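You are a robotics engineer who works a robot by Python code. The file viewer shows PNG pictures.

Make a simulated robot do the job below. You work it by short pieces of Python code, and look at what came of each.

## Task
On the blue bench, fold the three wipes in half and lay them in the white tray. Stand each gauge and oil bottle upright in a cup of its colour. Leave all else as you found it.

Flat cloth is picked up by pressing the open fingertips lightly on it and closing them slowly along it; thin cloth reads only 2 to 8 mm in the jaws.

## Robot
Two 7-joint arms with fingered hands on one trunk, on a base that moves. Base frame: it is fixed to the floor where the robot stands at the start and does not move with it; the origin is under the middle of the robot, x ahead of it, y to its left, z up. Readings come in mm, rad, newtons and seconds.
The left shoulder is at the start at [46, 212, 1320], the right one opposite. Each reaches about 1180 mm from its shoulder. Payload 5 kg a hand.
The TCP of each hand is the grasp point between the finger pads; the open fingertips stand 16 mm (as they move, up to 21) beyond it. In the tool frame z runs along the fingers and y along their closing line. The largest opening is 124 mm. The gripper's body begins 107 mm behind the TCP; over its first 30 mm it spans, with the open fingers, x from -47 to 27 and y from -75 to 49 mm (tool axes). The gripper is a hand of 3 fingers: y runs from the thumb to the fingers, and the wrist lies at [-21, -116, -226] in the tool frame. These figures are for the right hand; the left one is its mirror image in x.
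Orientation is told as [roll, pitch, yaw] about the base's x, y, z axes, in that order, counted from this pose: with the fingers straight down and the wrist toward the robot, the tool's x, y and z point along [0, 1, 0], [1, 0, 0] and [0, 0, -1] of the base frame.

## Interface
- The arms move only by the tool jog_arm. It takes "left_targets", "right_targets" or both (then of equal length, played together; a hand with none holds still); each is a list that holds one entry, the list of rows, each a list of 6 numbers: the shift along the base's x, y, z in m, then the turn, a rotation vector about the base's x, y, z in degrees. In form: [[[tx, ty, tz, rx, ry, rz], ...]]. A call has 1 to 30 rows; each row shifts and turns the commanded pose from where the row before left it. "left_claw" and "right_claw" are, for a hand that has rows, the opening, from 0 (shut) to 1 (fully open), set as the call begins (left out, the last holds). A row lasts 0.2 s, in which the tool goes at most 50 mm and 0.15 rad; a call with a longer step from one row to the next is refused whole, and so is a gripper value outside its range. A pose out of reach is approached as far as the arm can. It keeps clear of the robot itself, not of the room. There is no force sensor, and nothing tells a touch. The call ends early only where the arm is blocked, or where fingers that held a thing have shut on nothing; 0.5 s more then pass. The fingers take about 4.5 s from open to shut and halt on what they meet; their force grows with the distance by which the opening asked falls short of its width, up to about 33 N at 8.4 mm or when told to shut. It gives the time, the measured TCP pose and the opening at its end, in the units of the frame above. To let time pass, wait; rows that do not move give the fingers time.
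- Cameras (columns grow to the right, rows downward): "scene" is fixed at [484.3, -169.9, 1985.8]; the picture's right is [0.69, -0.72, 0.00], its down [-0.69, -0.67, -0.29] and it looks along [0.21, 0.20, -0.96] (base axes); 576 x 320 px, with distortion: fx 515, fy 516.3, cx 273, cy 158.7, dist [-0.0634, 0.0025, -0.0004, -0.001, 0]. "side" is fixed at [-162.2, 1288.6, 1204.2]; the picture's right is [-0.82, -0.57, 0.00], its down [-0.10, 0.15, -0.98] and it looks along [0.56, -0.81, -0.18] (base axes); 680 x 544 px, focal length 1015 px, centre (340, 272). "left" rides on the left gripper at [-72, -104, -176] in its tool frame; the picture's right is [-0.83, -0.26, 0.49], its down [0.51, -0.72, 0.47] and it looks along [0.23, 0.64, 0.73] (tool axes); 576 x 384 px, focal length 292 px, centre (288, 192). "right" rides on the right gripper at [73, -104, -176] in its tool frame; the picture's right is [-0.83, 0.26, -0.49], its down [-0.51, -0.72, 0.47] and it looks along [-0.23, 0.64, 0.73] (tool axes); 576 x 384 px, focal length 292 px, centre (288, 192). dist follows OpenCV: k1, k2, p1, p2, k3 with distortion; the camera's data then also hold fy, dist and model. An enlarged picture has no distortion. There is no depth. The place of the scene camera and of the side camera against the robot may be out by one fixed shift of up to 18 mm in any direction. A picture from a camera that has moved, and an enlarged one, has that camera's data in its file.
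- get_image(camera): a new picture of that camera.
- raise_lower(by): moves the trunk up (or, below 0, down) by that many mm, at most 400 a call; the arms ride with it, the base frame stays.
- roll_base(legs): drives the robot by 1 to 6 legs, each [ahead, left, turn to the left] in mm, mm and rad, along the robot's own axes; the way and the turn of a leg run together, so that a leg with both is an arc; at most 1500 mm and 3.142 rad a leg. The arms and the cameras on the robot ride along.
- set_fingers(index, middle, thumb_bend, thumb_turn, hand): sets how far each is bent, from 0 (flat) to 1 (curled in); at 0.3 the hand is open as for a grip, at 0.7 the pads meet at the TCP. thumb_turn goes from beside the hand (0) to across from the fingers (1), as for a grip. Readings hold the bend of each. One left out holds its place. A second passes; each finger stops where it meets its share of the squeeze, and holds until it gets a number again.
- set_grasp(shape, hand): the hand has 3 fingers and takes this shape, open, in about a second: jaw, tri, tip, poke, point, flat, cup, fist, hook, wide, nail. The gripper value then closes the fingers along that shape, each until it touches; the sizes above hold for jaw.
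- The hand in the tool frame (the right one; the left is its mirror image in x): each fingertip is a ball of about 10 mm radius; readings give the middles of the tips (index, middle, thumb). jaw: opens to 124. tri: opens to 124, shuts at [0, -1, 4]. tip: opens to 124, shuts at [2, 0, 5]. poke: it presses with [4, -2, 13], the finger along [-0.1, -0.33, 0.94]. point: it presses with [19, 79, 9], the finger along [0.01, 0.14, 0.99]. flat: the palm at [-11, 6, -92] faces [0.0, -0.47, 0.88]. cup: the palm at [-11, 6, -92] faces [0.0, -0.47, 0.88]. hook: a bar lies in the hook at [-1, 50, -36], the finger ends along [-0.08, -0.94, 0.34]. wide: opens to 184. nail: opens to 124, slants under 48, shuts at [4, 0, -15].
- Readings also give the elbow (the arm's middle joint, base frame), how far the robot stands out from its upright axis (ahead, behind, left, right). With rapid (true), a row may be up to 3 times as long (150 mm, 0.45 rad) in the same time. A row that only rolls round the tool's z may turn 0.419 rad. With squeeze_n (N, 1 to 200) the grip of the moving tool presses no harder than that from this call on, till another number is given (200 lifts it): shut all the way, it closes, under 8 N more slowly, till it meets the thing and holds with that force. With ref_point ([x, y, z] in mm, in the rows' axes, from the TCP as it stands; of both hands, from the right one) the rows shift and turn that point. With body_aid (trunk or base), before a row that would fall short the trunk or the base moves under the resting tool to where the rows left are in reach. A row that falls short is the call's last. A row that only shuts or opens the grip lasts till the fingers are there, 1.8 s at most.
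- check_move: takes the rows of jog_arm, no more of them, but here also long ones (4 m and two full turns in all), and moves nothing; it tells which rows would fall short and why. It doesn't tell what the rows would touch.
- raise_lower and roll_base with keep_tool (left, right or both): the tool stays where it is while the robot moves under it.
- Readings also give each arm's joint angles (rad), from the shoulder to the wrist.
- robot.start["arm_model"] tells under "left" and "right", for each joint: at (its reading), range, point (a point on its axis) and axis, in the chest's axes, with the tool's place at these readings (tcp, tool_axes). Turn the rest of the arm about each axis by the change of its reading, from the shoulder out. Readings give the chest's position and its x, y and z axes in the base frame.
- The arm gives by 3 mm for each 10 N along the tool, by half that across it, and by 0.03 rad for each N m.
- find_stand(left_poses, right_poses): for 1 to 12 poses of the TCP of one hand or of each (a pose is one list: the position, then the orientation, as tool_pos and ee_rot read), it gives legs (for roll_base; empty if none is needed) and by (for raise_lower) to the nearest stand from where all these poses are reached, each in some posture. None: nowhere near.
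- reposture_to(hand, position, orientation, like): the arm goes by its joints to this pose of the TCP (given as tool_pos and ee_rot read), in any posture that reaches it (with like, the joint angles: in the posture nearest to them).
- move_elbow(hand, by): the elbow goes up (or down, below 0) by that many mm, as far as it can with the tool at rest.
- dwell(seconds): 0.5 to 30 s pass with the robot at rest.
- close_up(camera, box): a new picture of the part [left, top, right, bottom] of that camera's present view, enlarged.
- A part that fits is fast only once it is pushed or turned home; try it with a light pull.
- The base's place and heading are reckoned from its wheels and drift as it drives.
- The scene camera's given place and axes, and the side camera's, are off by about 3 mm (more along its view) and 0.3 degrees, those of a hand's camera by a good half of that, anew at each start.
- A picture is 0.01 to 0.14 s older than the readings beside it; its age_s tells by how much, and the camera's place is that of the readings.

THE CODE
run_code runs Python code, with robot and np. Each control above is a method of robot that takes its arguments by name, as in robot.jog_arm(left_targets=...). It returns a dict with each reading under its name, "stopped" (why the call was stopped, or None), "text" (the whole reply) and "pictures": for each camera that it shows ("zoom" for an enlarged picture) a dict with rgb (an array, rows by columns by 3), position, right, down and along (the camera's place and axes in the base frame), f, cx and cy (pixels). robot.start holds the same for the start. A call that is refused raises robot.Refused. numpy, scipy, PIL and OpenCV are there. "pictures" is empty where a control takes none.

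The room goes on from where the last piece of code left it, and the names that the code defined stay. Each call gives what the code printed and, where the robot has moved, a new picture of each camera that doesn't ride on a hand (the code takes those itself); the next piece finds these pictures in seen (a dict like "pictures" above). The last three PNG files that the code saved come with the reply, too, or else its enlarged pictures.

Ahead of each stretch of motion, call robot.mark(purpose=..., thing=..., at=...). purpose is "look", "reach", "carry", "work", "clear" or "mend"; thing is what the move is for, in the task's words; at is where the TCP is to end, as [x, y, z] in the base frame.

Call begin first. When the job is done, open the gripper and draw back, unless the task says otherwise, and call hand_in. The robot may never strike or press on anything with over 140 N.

Request:
begin()

```text
The code runs in /workdir/runs/start0.
time_s: 0.0
left_tool_pos: [608.1, 253.0, 1002.9]
left_ee_rot: [0.004, -0.004, -0.009]
left_finger_gap: 123.5
left_shape: jaw
left_bend: [0.3, 0.3, 0.3, 0.97]
left_fingertips: [[-8.5, 71.7, 3.3], [15.7, 70.1, 5.1], [-0.5, -71.9, 1.1]]
left_joint angles: [0.656, 0.616, -0.208, 2.258, 0.501, -1.738, 0.52]
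left_elbow: [207.9, 481.8, 957.9]
right_tool_pos: [492.3, -135.2, 950.5]
right_ee_rot: [0.0, -0.003, -0.007]
right_finger_gap: 123.7
right_shape: jaw
right_bend: [0.3, 0.3, 0.3, 0.97]
right_fingertips: [[9.5, 70.8, 4.3], [-15.7, 72.4, 5.2], [-0.2, -71.9, 1.9]]
right_joint angles: [0.387, 0.216, -0.274, 2.491, 0.019, -1.873, 0.358]
right_elbow: [110.0, -305.0, 854.1]
trunk travel left (down, up): [-506.0, 57.0]
robot x, y, heading: [3.1, -1.1, 0.0]
stands out: [700.0, 260.0, 570.0, 380.0]
chest position: [27.1, -0.1, 1326.4]
chest axes: [[0.9478, 0.0, -0.3188], [0.0, 1.0, 0.0], [0.3188, 0.0, 0.9478]]
at 0 s; pictures: scene, side
```

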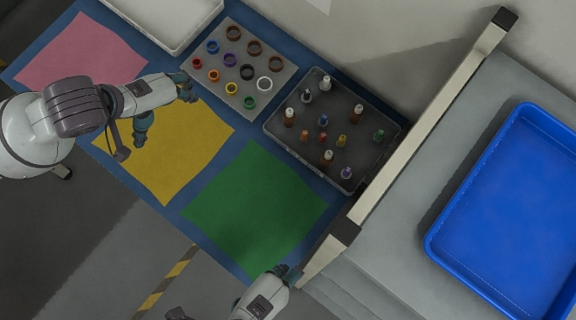

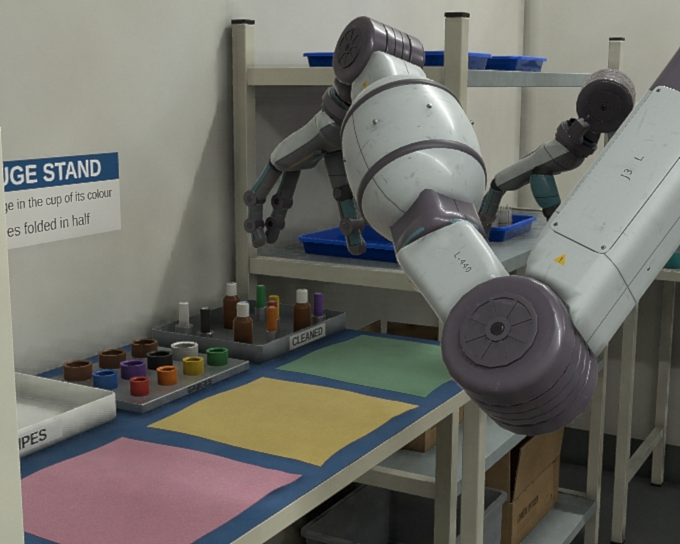

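```python
import numpy as np, cv2
from PIL import Image
print(robot.start.keys())
for k,v in robot.start['pictures'].items():
    print(k,{a:(b if a!='rgb' else b.shape) for a,b in v.items()})
print(robot.start['arm_model'])
def save(p,name,s=1):
    im=Image.fromarray(p['rgb'] if isinstance(p,dict) else p)
    if s!=1: im=im.resize((int(im.width*s),int(im.height*s)),Image.LANCZOS)
    im.save(name)
r=robot.close_up(camera='scene',box=[255,55,415,205]); z1=r['pictures']['zoom']; print({a:(b if a!='rgb' else b.shape) for a,b in z1.items()})
r=robot.close_up(camera='scene',box=[170,5,310,135]); z2=r['pictures']['zoom']
r=robot.close_up(camera='side',box=[140,260,360,400]); z3=r['pictures']['zoom']
save(z1,'z1.png');save(z2,'z2.png');save(z3,'z3.png')
print(r['text'])
```

```text
dict_keys(['stopped', 'text', 'time_s', 'left_tool_pos', 'left_ee_rot', 'left_finger_gap', 'left_shape', 'left_bend', 'left_fingertips', 'left_joint angles', 'left_elbow', 'right_tool_pos', 'right_ee_rot', 'right_finger_gap', 'right_shape', 'right_bend', 'right_fingertips', 'right_joint angles', 'right_elbow', 'trunk travel left (down, up)', 'robot x, y, heading', 'stands out', 'chest position', 'chest axes', 'pictures', 'arm_model'])
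scene {'position': array([ 484.3, -169.9, 1985.8]), 'right': array([ 0.6946, -0.7194,  0.    ]), 'down': array([-0.6891, -0.6653, -0.2872]), 'along': array([ 0.2066,  0.1995, -0.9579]), 'f': 515.0, 'cx': 273.0, 'cy': 158.7, 'fy': 516.3, 'dist': array([-0.0634,  0.0025, -0.0004, -0.001 ,  0.    ]), 'model': 'radial', 'age_s': 0.042, 'rgb': (320, 576, 3)}
right {'position': array([ 387.8,  -62. , 1126.9]), 'right': array([ 0.2533, -0.8311,  0.4951]), 'down': array([-0.7241, -0.5022, -0.4728]), 'along': array([ 0.6416, -0.2387, -0.7289]), 'f': 291.9, 'cx': 288.0, 'cy': 192.0, 'age_s': 0.05, 'rgb': (384, 576, 3)}
left {'position': array([ 503.2,  181.6, 1178.4]), 'right': array([-0.2681, -0.827 , -0.4941]), 'down': array([-0.7143,  0.5148, -0.4741]), 'along': array([ 0.6465,  0.2258, -0.7288]), 'f': 291.9, 'cx': 288.0, 'cy': 192.0, 'age_s': 0.054, 'rgb': (384, 576, 3)}
side {'position': array([-162.2, 1288.6, 1204.2]), 'right': array([-0.8233, -0.5675,  0.    ]), 'down': array([-0.1037,  0.1504, -0.9832]), 'along': array([ 0.558 , -0.8095, -0.1827]), 'f': 1015.1, 'cx': 340.0, 'cy': 272.0, 'age_s': 0.023, 'rgb': (544, 680, 3)}
{'left': {'at': [0.65659, 0.6154, -0.20822, 2.25776, 0.50161, -1.73782, 0.51958], 'range': [[-1.15192, 2.96706], [-0.40143, 2.56563], [-2.56563, 2.56563], [0.03491, 2.51327], [-2.86234, 2.86234], [-2.00713, 2.00713], [-3.00197, 3.00197]], 'point': [[20.0, 127.9, 0.0], [20.0, 211.7, 0.0], [91.5, 294.6, -92.8], [288.9, 481.8, -291.4], [370.0, 423.9, -185.0], [471.9, 274.7, 54.9], [517.4, 274.6, 24.0]], 'axis': [[0.0, -1.0, 0.0], [0.7921, 0.0, 0.6104], [-0.4984, -0.5773, 0.6468], [0.181, -0.7989, -0.5736], [-0.3395, 0.4966, -0.7988], [-0.2852, -0.8636, -0.4157], [-0.8274, 0.0029, 0.5616]], 'slides': [False, False, False, False, False, False, False], 'tcp':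 [654.2, 253.0, -121.3], 'tool_axes': [[0.0073, 1.0, 0.0057], [0.9464, -0.0088, 0.3228], [0.3229, 0.003, -0.9464]]}, 'right': {'at': [0.38799, 0.21625, -0.27471, 2.49006, 0.01885, -1.87221, 0.35797], 'range': [[-1.15192, 2.96706], [-0.40143, 2.56563], [-2.56563, 2.56563], [0.03491, 2.51327], [-2.86234, 2.86234], [-2.00713, 2.00713], [-3.00197, 3.00197]], 'point': [[20.0, -128.0, 0.0], [20.0, -211.7, 0.0], [73.0, -242.5, -129.8], [229.6, -304.9, -421.4], [300.4, -255.1, -304.0], [378.4, -155.7, -31.6], [423.9, -155.9, -62.5]], 'axis': [[0.0, -1.0, 0.0], [-0.9256, 0.0, -0.3784], [0.3696, -0.2145, -0.9041], [0.1729, -0.9401, 0.2938], [0.2597, 0.3312, 0.9071], [0.1909, -0.9384, 0.288], [0.8269, -0.0044, -0.5623]], 'slides': [False, False, False, False, False, False, False], 'tcp': [560.7, -135.2, -207.8], 'tool_axes': [[0.0066, 1.0, 0.0018], [0.9467, -0.0068, 0.322], [0.322, -0.0004, -0.9468]]}}
{'position': array([ 484.3, -169.9, 1985.8]), 'right': array([ 0.6946, -0.7194,  0.    ]), 'down': array([-0.6891, -0.6653, -0.2872]), 'along': array([ 0.2066,  0.1995, -0.9579]), 'f': 1094.0, 'cx': 155.0, 'cy': 221.3, 'age_s': 0.042, 'rgb': (320, 576, 3)}
3.09 times; it has an f, cx and cy of its own
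at 0 s; pictures: z1.png, z2.png, z3.png
```

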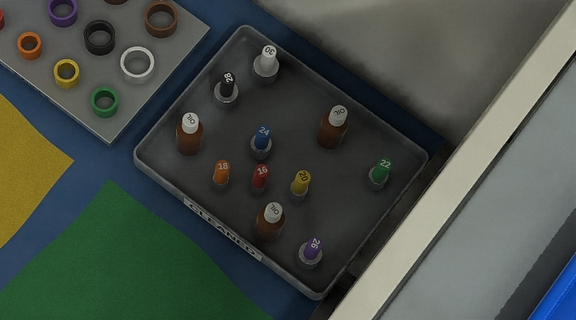

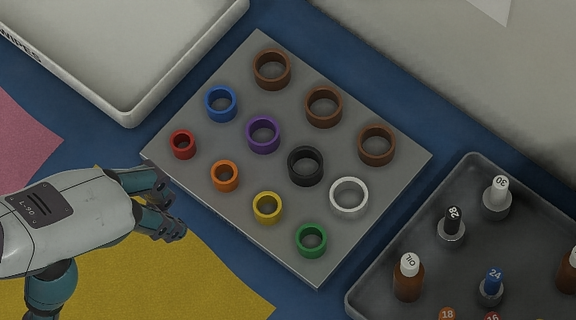

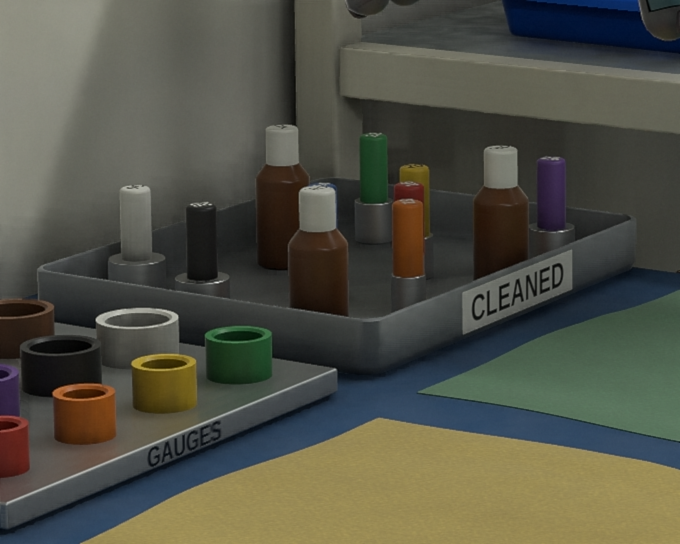

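```python
L0=robot.get_image(camera='left')['pictures']['left']; R0=robot.get_image(camera='right')['pictures']['right']
save(L0,'l.png',2);save(R0,'r.png',2)
r=robot.close_up(camera='side',box=[0,130,170,266]); save(r['pictures']['zoom'],'z3.png')
```

```text
at 0 s; pictures: l.png, r.png, z3.png
```

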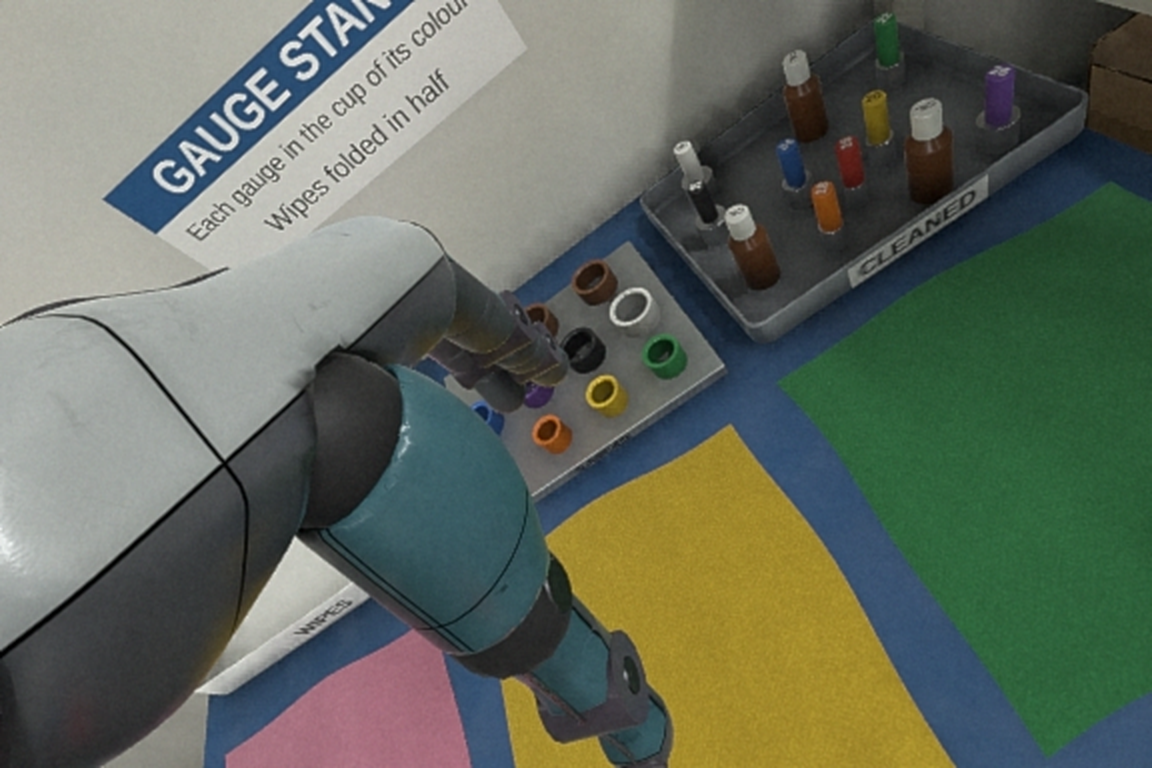

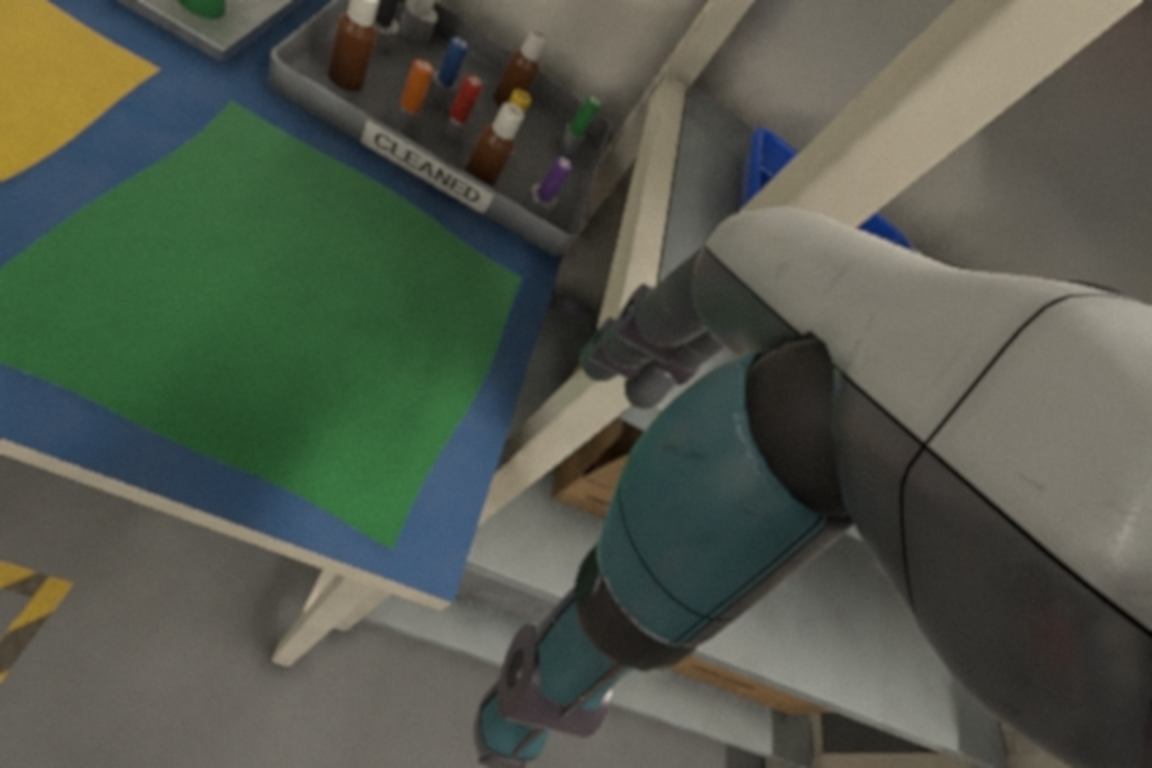

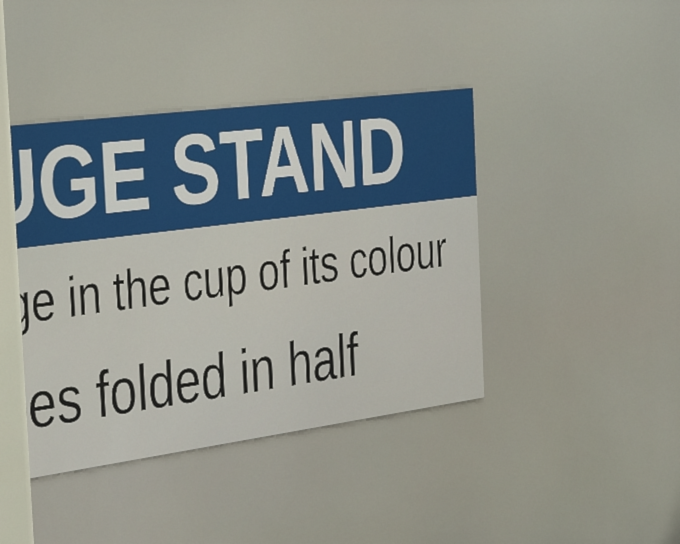

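```python
from scipy.spatial.transform import Rotation as Rot
from scipy.optimize import least_squares
def ray(p,u,v):
    f=p['f']; fy=p.get('fy',f)
    x=(u-p['cx'])/f; y=(v-p['cy'])/fy
    if 'dist' in p and p['dist'] is not None:
        K=np.array([[f,0,p['cx']],[0,fy,p['cy']],[0,0,1.]])
        x,y=cv2.undistortPoints(np.array([[[u,v]]],float),K,np.array(p['dist']))[0,0]
    d=np.array(p['right'])*x+np.array(p['down'])*y+np.array(p['along'])
    return np.array(p['position'],float),d/np.linalg.norm(d)
def proj(p,X):
    X=np.atleast_2d(np.array(X,float))-p['position']
    z=X@p['along']; x=X@p['right']/z; y=X@p['down']/z
    if 'dist' in p and p['dist'] is not None:
        k1,k2,p1,p2,k3=p['dist']; r2=x*x+y*y; s=1+k1*r2+k2*r2**2+k3*r2**3
        x,y=x*s+2*p1*x*y+p2*(r2+2*x*x), y*s+p1*(r2+2*y*y)+2*p2*x*y
    return np.stack([x*p['f']+p['cx'],y*p.get('fy',p['f'])+p['cy']],-1).squeeze()
def onz(p,u,v,z):
    o,d=ray(p,u,v); return o+d*(z-o[2])/d[2]
def tri(obs):
    A=np.zeros((3,3));b=np.zeros(3); rs=[ray(*o) for o in obs]
    for o,d in rs:
        M=np.eye(3)-np.outer(d,d);A+=M;b+=M@o
    X=np.linalg.solve(A,b)
    return X,[round(float(np.linalg.norm(np.cross(X-o,d))),1) for o,d in rs]
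def zoom(cam,box):
    return robot.close_up(camera=cam,box=[int(b) for b in box])['pictures']['zoom']
def grid(p,name,s=2,step=50):
    im=cv2.resize(p['rgb'],None,fx=s,fy=s,interpolation=cv2.INTER_CUBIC)
    Image.fromarray(im).save(name)
np.set_printoptions(precision=1,suppress=True,linewidth=160)
S0=robot.start['pictures']['scene']; D0=robot.start['pictures']['side']
zs_c=zoom('scene',[170,15,310,125])
zl_c=zoom('left',[225,110,375,250])
zd_c=zoom('side',[55,315,255,425])
save(zs_c,'a.png',2);save(zl_c,'b.png',2);save(zd_c,'c.png',2)
```

```text
at 0 s; pictures: a.png, b.png, c.png
```

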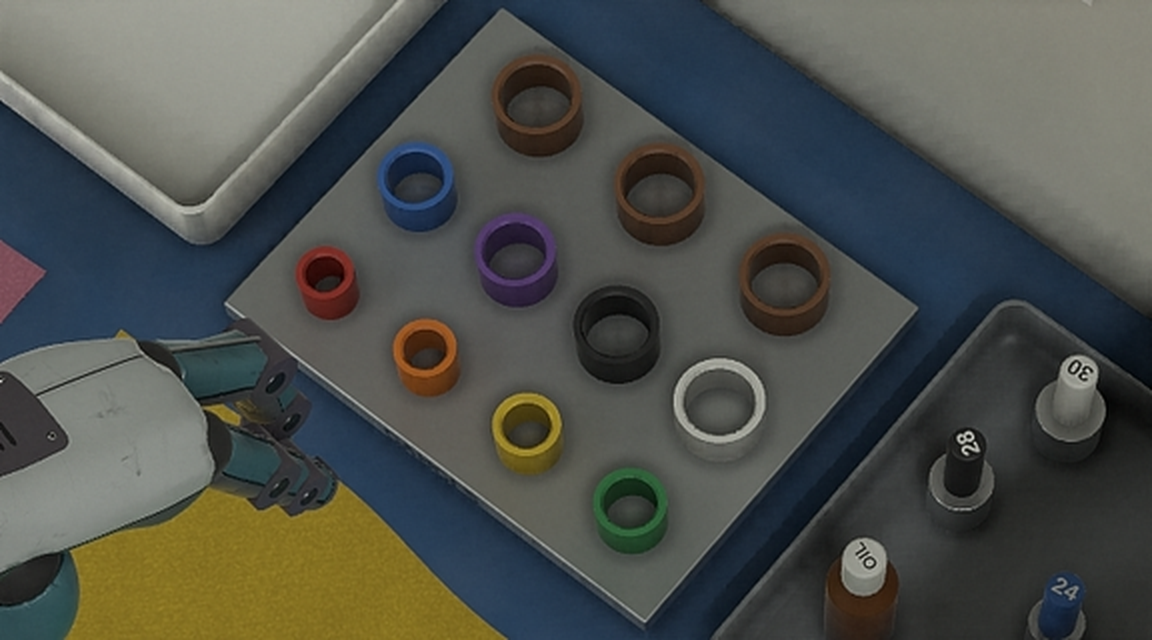

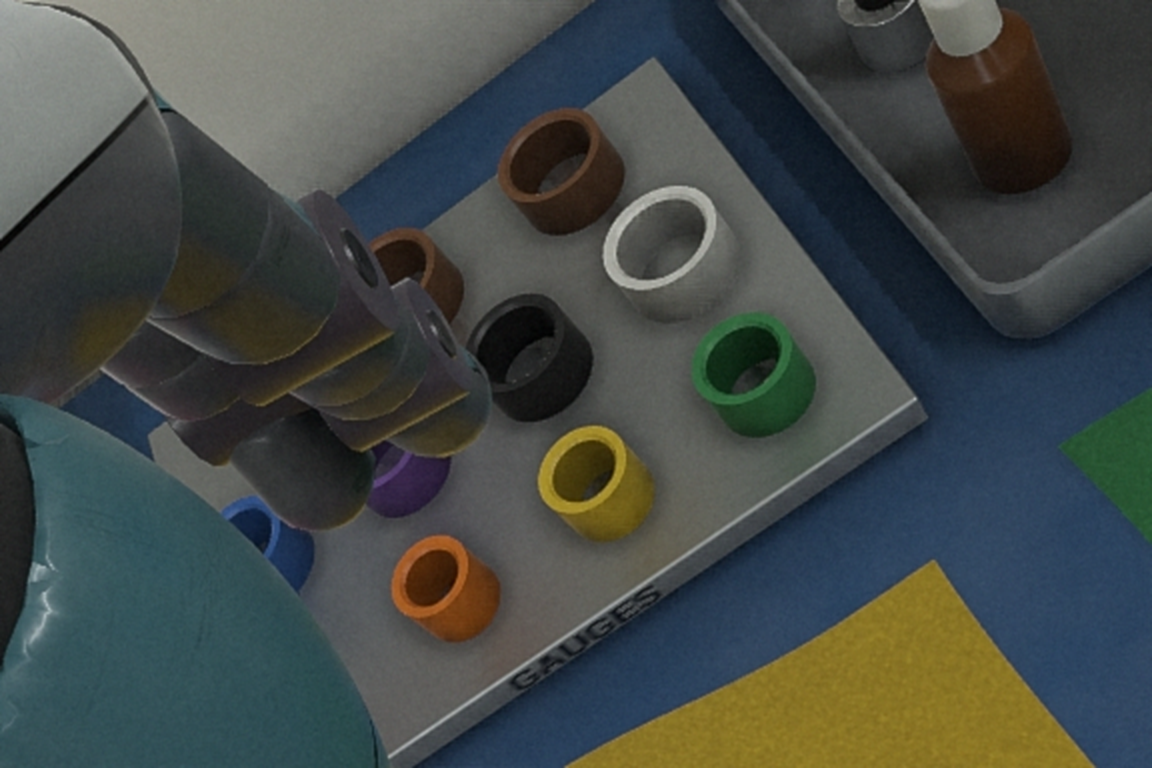

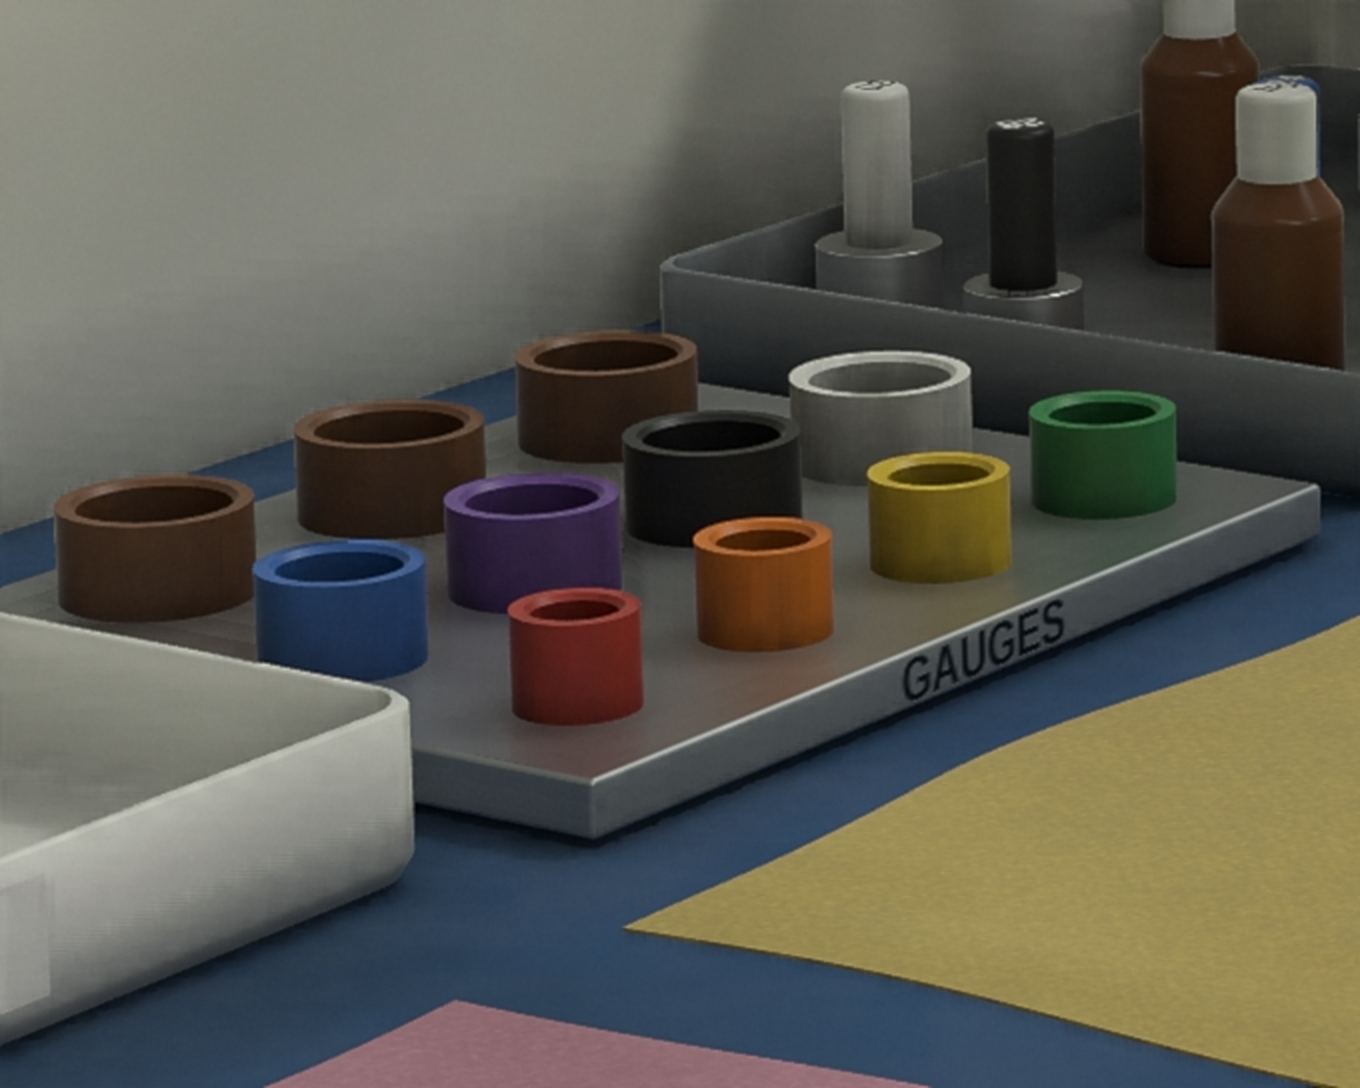

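```python
zs_g=zoom('scene',[258,62,412,200])
zl_g=zoom('left',[315,0,555,175])
zd_g=zoom('side',[145,270,355,380])
save(zs_g,'a.png',2.5);save(zl_g,'b.png',2.5);save(zd_g,'c.png',2)
```

```text
at 0 s; pictures: a.png, b.png, c.png
```

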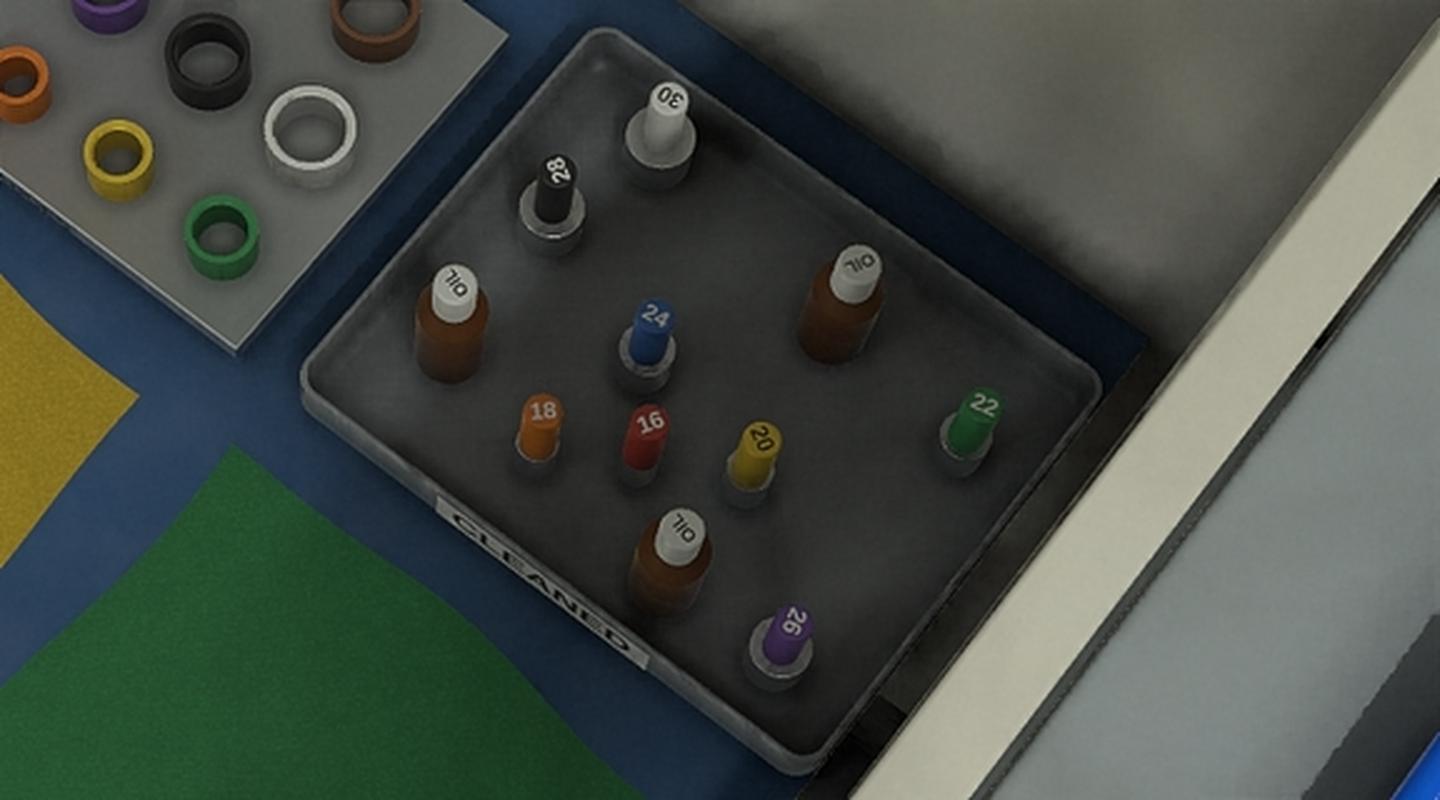

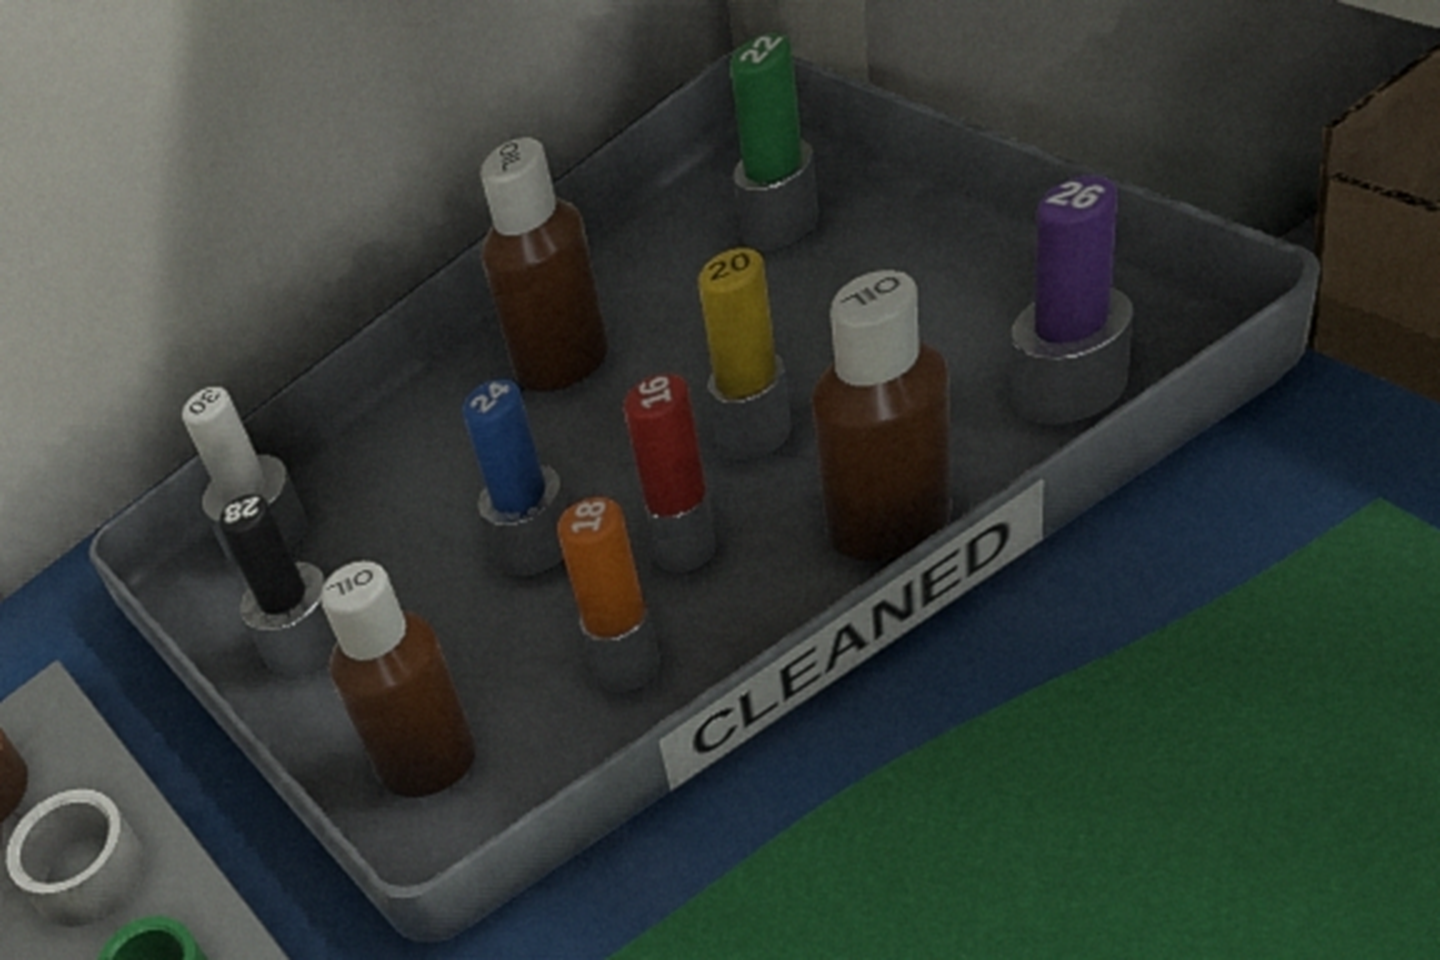

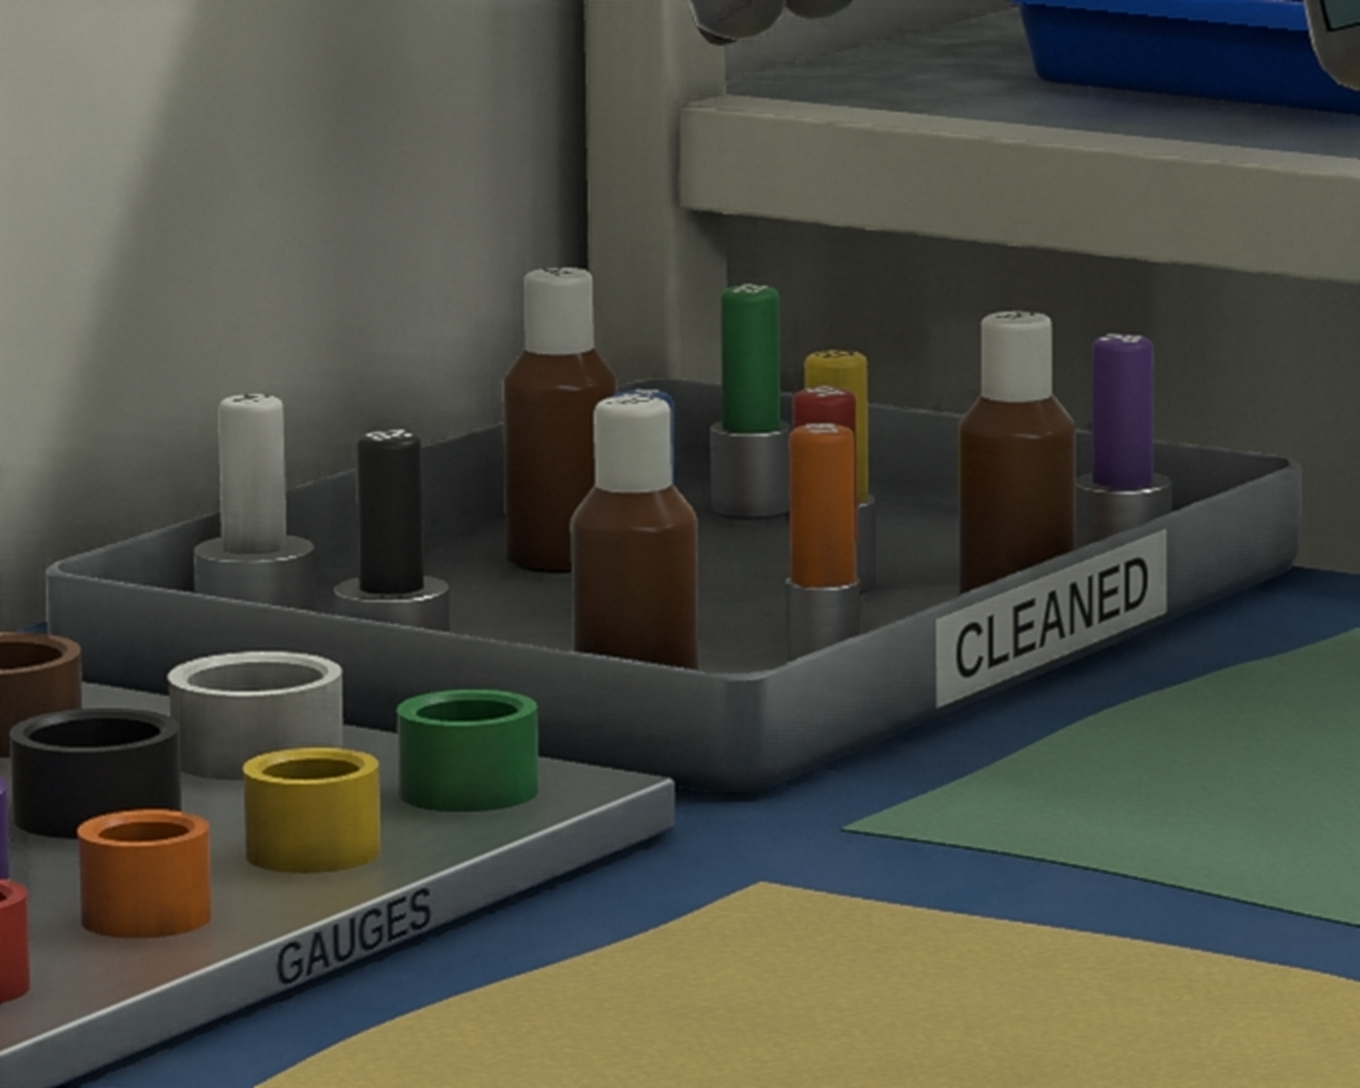

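```python
zr_g=zoom('right',[60,0,320,140])
save(zr_g,'a.png',2.5)
zs_w=zoom('scene',[0,0,240,140]); save(zs_w,'b.png',2.5)
zd_w=zoom('side',[0,340,260,544]); save(zd_w,'c.png',2)
```

```text
at 0 s; pictures: a.png, b.png, c.png
```

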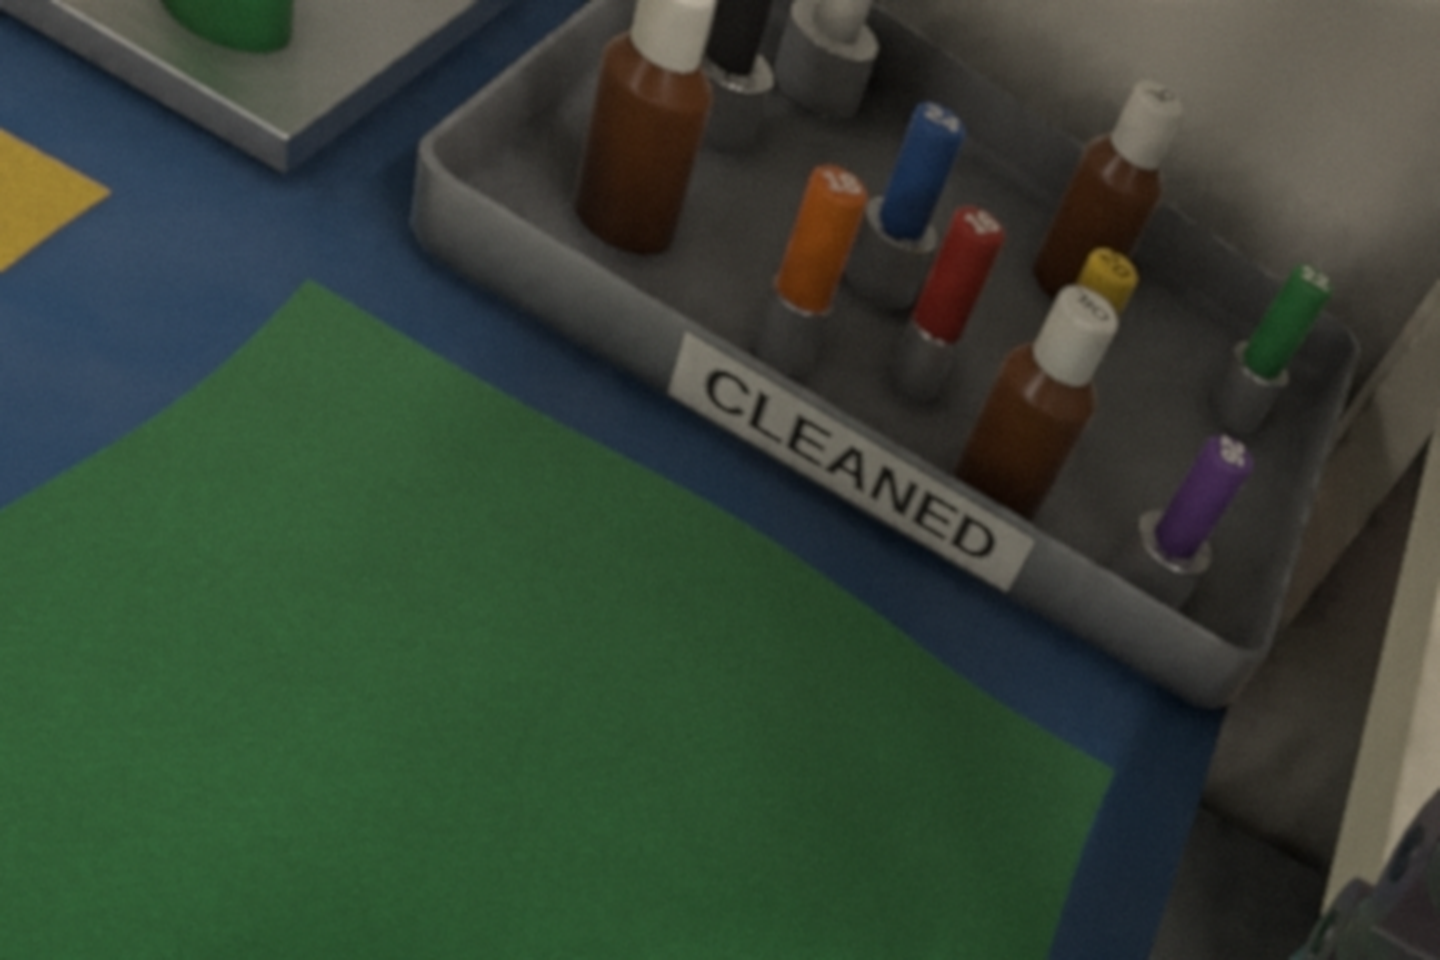

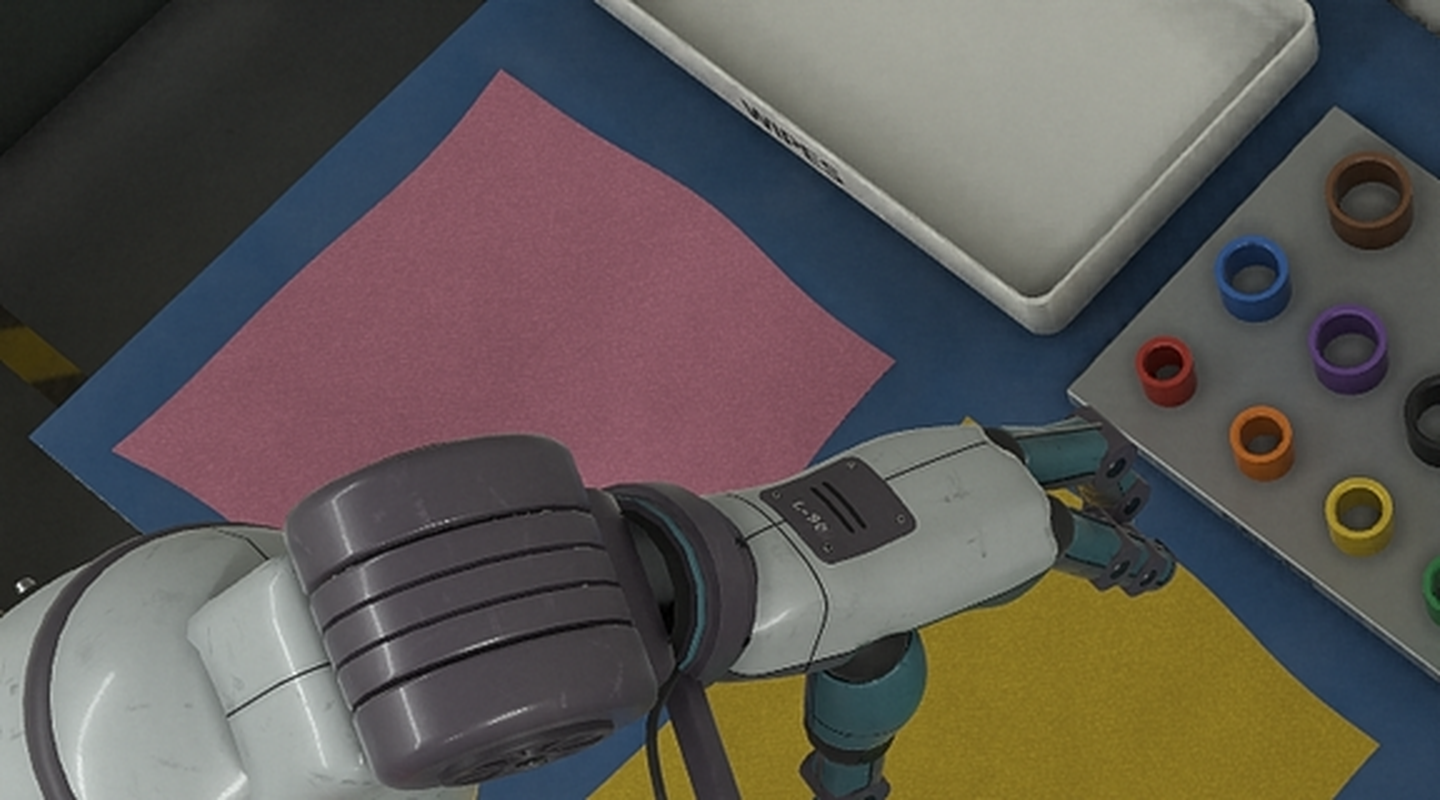

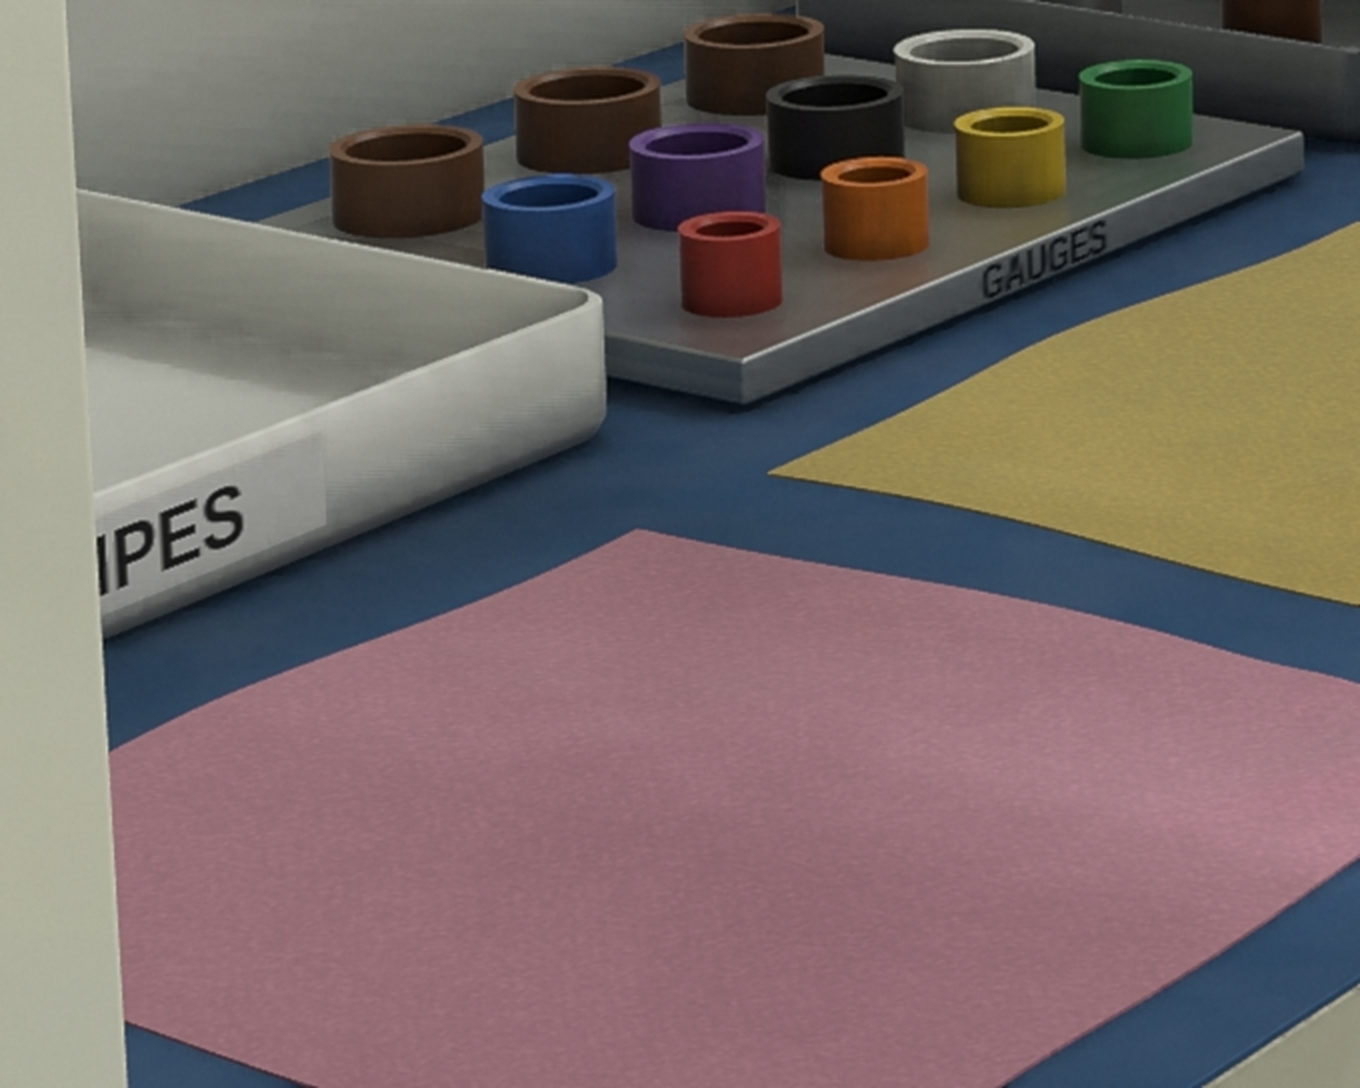

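```python
OBS=[]
def add(cam,p,s,d):
    for k,(u,v) in d.items(): OBS.append((cam,p,k,u/s,v/s))
add('scene',zs_c,2,dict(c_red=(326,270),c_orange=(426,348),c_yellow=(527,424),c_green=(631,501),c_blue=(416,176),c_purple=(516,249),c_black=(616,324),c_white=(720,401),c_bA=(538,95),c_bB=(660,185),c_bC=(785,276),pl_nl=(225,303),pl_fr=(917,308),pl_nr=(645,620),w_pink_fr=(46,272),w_yel_fl=(121,329)))
add('left',zl_c,2,dict(c_orange=(430,574),c_yellow=(583,470),c_green=(743,359),c_black=(516,341),c_white=(660,238),c_bC=(548,156),pl_fr=(654,58),pl_nr=(917,397),w_yel_fr=(935,560),w_grn_fl=(1059,447)))
add('side',zd_c,2,dict(c_red=(575,604),c_orange=(762,534),c_yellow=(938,468),c_green=(1102,407),c_blue=(340,562),c_purple=(531,495),c_black=(711,432),c_white=(880,372),c_bA=(155,499),c_bB=(390,422),c_bC=(607,352),pl_nl=(595,781),pl_nr=(1318,485),w_yel_fl=(625,929),w_pink_fr=(457,1000)))
add('scene',zs_g,2.5,dict(white=(669,97),black=(557,171),blue=(655,316),orange=(543,411),red=(650,422),yellow=(762,438),green=(985,404),purple=(795,622),oil1=(456,282),oil2=(859,262),oil3=(683,526),w_yel_fr=(139,396),w_grn_fl=(234,445)))
add('left',zl_g,2.5,dict(white=(205,402),black=(242,508),blue=(490,396),orange=(590,516),red=(656,392),yellow=(730,265),green=(761,49),purple=(1077,193),oil1=(352,580),oil2=(511,156),oil3=(873,290),w_grn_fr=(1381,499)))
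add('side',zd_g,2,dict(white=(251,399),black=(389,435),orange=(821,428),red=(824,392),yellow=(835,354),green=(750,289),purple=(1123,339),oil1=(632,401),oil2=(558,272),oil3=(1016,317),w_grn_fl=(842,829),w_yel_fr=(762,882)))
add('right',zr_g,2.5,dict(blue=(940,117),orange=(840,181),red=(980,221),yellow=(1112,264),green=(1313,277),purple=(1232,450),oil2=(1159,94),oil3=(1089,304),w_yel_fr=(111,191),w_grn_fl=(309,279),w_grn_fr=(1114,770),pl_nr=(287,137)))
def corr(p,c):
    q=dict(p); R=Rot.from_rotvec(c[3:]).as_matrix()
    q['position']=p['position']+c[:3]
    for k in('right','down','along'): q[k]=R@p[k]
    return q
names=sorted({o[2] for o in OBS}); cams=['scene','side','left','right']
X0=np.array([tri([(o[1],o[3],o[4]) for o in OBS if o[2]==n])[0] for n in names])
def unpack(x):
    sh=x[:3]; C={c:x[3+6*i:9+6*i].copy() for i,c in enumerate(cams)}
    C['scene'][:3]+=sh; C['side'][:3]+=sh
    return C,x[27:].reshape(-1,3)
def res(x):
    C,X=unpack(x); r=[]
    for cam,p,k,u,v in OBS:
        r+=list((proj(corr(p,C[cam]),X[names.index(k)])-[u,v])/0.7)
    r+=list(x[:3]/10)
    for i,c in enumerate(cams):
        r+=list(x[3+6*i:6+6*i]/(3 if i<2 else 2.5))+list(x[6+6*i:9+6*i]/np.radians(0.3))
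    return np.array(r)
s=least_squares(res,np.r_[np.zeros(27),X0.ravel()],x_scale='jac')
CC,X=unpack(s.x); P={n:X[i] for i,n in enumerate(names)}
print(np.sqrt(np.mean(s.fun**2)))
for c in cams: print(c,CC[c][:3],np.degrees(CC[c][3:]).round(2))
for n in names: print(n,P[n])
```

```text
0.418761763068295
scene [ 5.   2.  -3.8] [ 0.   0.  -0.1]
side [ 7.8  3.  -4.8] [-0.1  0.   0.1]
left [ 2.3 -1.2 -0.2] [-0.   0.1  0.4]
right [-2.7  1.1  0.5] [0.2 0.1 0.2]
black [911.9 124.9 851.3]
blue [892.2  52.9 851.3]
c_bA [914.8 382.7 819.8]
c_bB [920.9 313.3 819.7]
c_bC [927.  244.  819.4]
c_black [860.3 279.4 819.3]
c_blue [849.7 392.7 819.6]
c_green [805.6 217.6 819.4]
c_orange [795.8 330.6 819.6]
c_purple [855.2 336.2 819.5]
c_red [790.4 387.4 819.9]
c_white [865.  222.9 819.5]
c_yellow [800.4 274.3 819.6]
green [956.3 -69.1 850.7]
oil1 [841.4 116.9 867.1]
oil2 [960.4   5.4 867.1]
oil3 [828.2 -18.2 866.6]
orange [830.6  58.  851. ]
pl_fr [963.  198.  799.8]
pl_nl [754.6 418.1 799.1]
pl_nr [776.7 181.4 798.7]
purple [835.  -73.9 850.4]
red [857.   23.6 850.7]
w_grn_fl [748.  155.8 785.6]
w_grn_fr [758.  -93.5 783.7]
w_pink_fr [712.8 492.8 786.8]
w_yel_fl [716.9 448.2 786.3]
w_yel_fr [735.7 200.  786. ]
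white [968.2 113.7 851.3]
yellow [883.  -13.6 850.9]
at 0 s; pictures: none, as the robot has not moved
```

```python
def C(cam,p): return corr(p,CC[cam])
def ortho(p,z,xr=(380,1080),yr=(-250,900),s=1.0):
    xs=np.arange(xr[1],xr[0],-1/s); ys=np.arange(yr[1],yr[0],-1/s)
    XX,YY=np.meshgrid(xs,ys,indexing='ij')
    uv=proj(p,np.stack([XX.ravel(),YY.ravel(),np.full(XX.size,z)],1)).reshape(XX.shape+(2,)).astype(np.float32)-0.5
    im=cv2.remap(p['rgb'],uv[...,0],uv[...,1],cv2.INTER_CUBIC)
    return im
def annot(im,xr,yr,s,step=50):
    im=im.copy()
    for x in range(int(np.ceil(xr[0]/step)*step),int(xr[1]),step):
        r=int((xr[1]-x)*s); ov=im.copy(); cv2.line(ov,(0,r),(im.shape[1],r),(255,255,255),1); im=cv2.addWeighted(ov,.25,im,.75,0); cv2.putText(im,str(x),(2,r-2),0,0.4,(255,255,0),1)
    for y in range(int(np.ceil(yr[0]/step)*step),int(yr[1]),step):
        c=int((yr[1]-y)*s); ov=im.copy(); cv2.line(ov,(c,0),(c,im.shape[0]),(255,255,255),1); im=cv2.addWeighted(ov,.25,im,.75,0); cv2.putText(im,str(y),(c+2,12),0,0.4,(255,255,0),1)
    return im
xr=(380,1080);yr=(-250,900)
save(annot(ortho(C('scene',S0),785.5,xr,yr,1.2),xr,yr,1.2),'a.png')
save(annot(ortho(C('side',D0),785.5,xr,yr,1.2),xr,yr,1.2),'b.png')
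q=C('scene',zs_w)
for n,(u,v) in dict(pink_fl=(501,69),pink_nl=(113,450),pink_fr=(895,361),bench_nl=(30,438)).items(): print(n,onz(q,u/2.5,v/2.5,786))
print('tray corner',tri([(q,1040/2.5,300/2.5),(C('side',zd_c),400/2,695/2)]))
for u,v in [(1040,300),(1312,12),(625,0)]: print(onz(q,u/2.5,v/2.5,821))
print('posts',tri([(C('scene',S0),505,16),(C('side',D0),243,20)]),tri([(C('scene',S0),345,231),(C('side',D0),457,13)]))
```

```text
pink_fl [686.2 742.4 786. ]
pink_nl [435.5 716.5 786. ]
pink_fr [712.9 493.1 786. ]
bench_nl [412.9 748.6 786. ]
tray corner (array([772. , 449.3, 820.7]), [0.2, 0.2])
[772.  449.3 821. ]
[961.4 467.6 821. ]
[744.2 702.5 821. ]
posts (array([1037.4, -126.6, 1311.6]), [1.9, 1.9]) (array([ 629.2, -164.3, 1309.2]), [0.3, 0.3])
at 0 s; pictures: a.png, b.png
```

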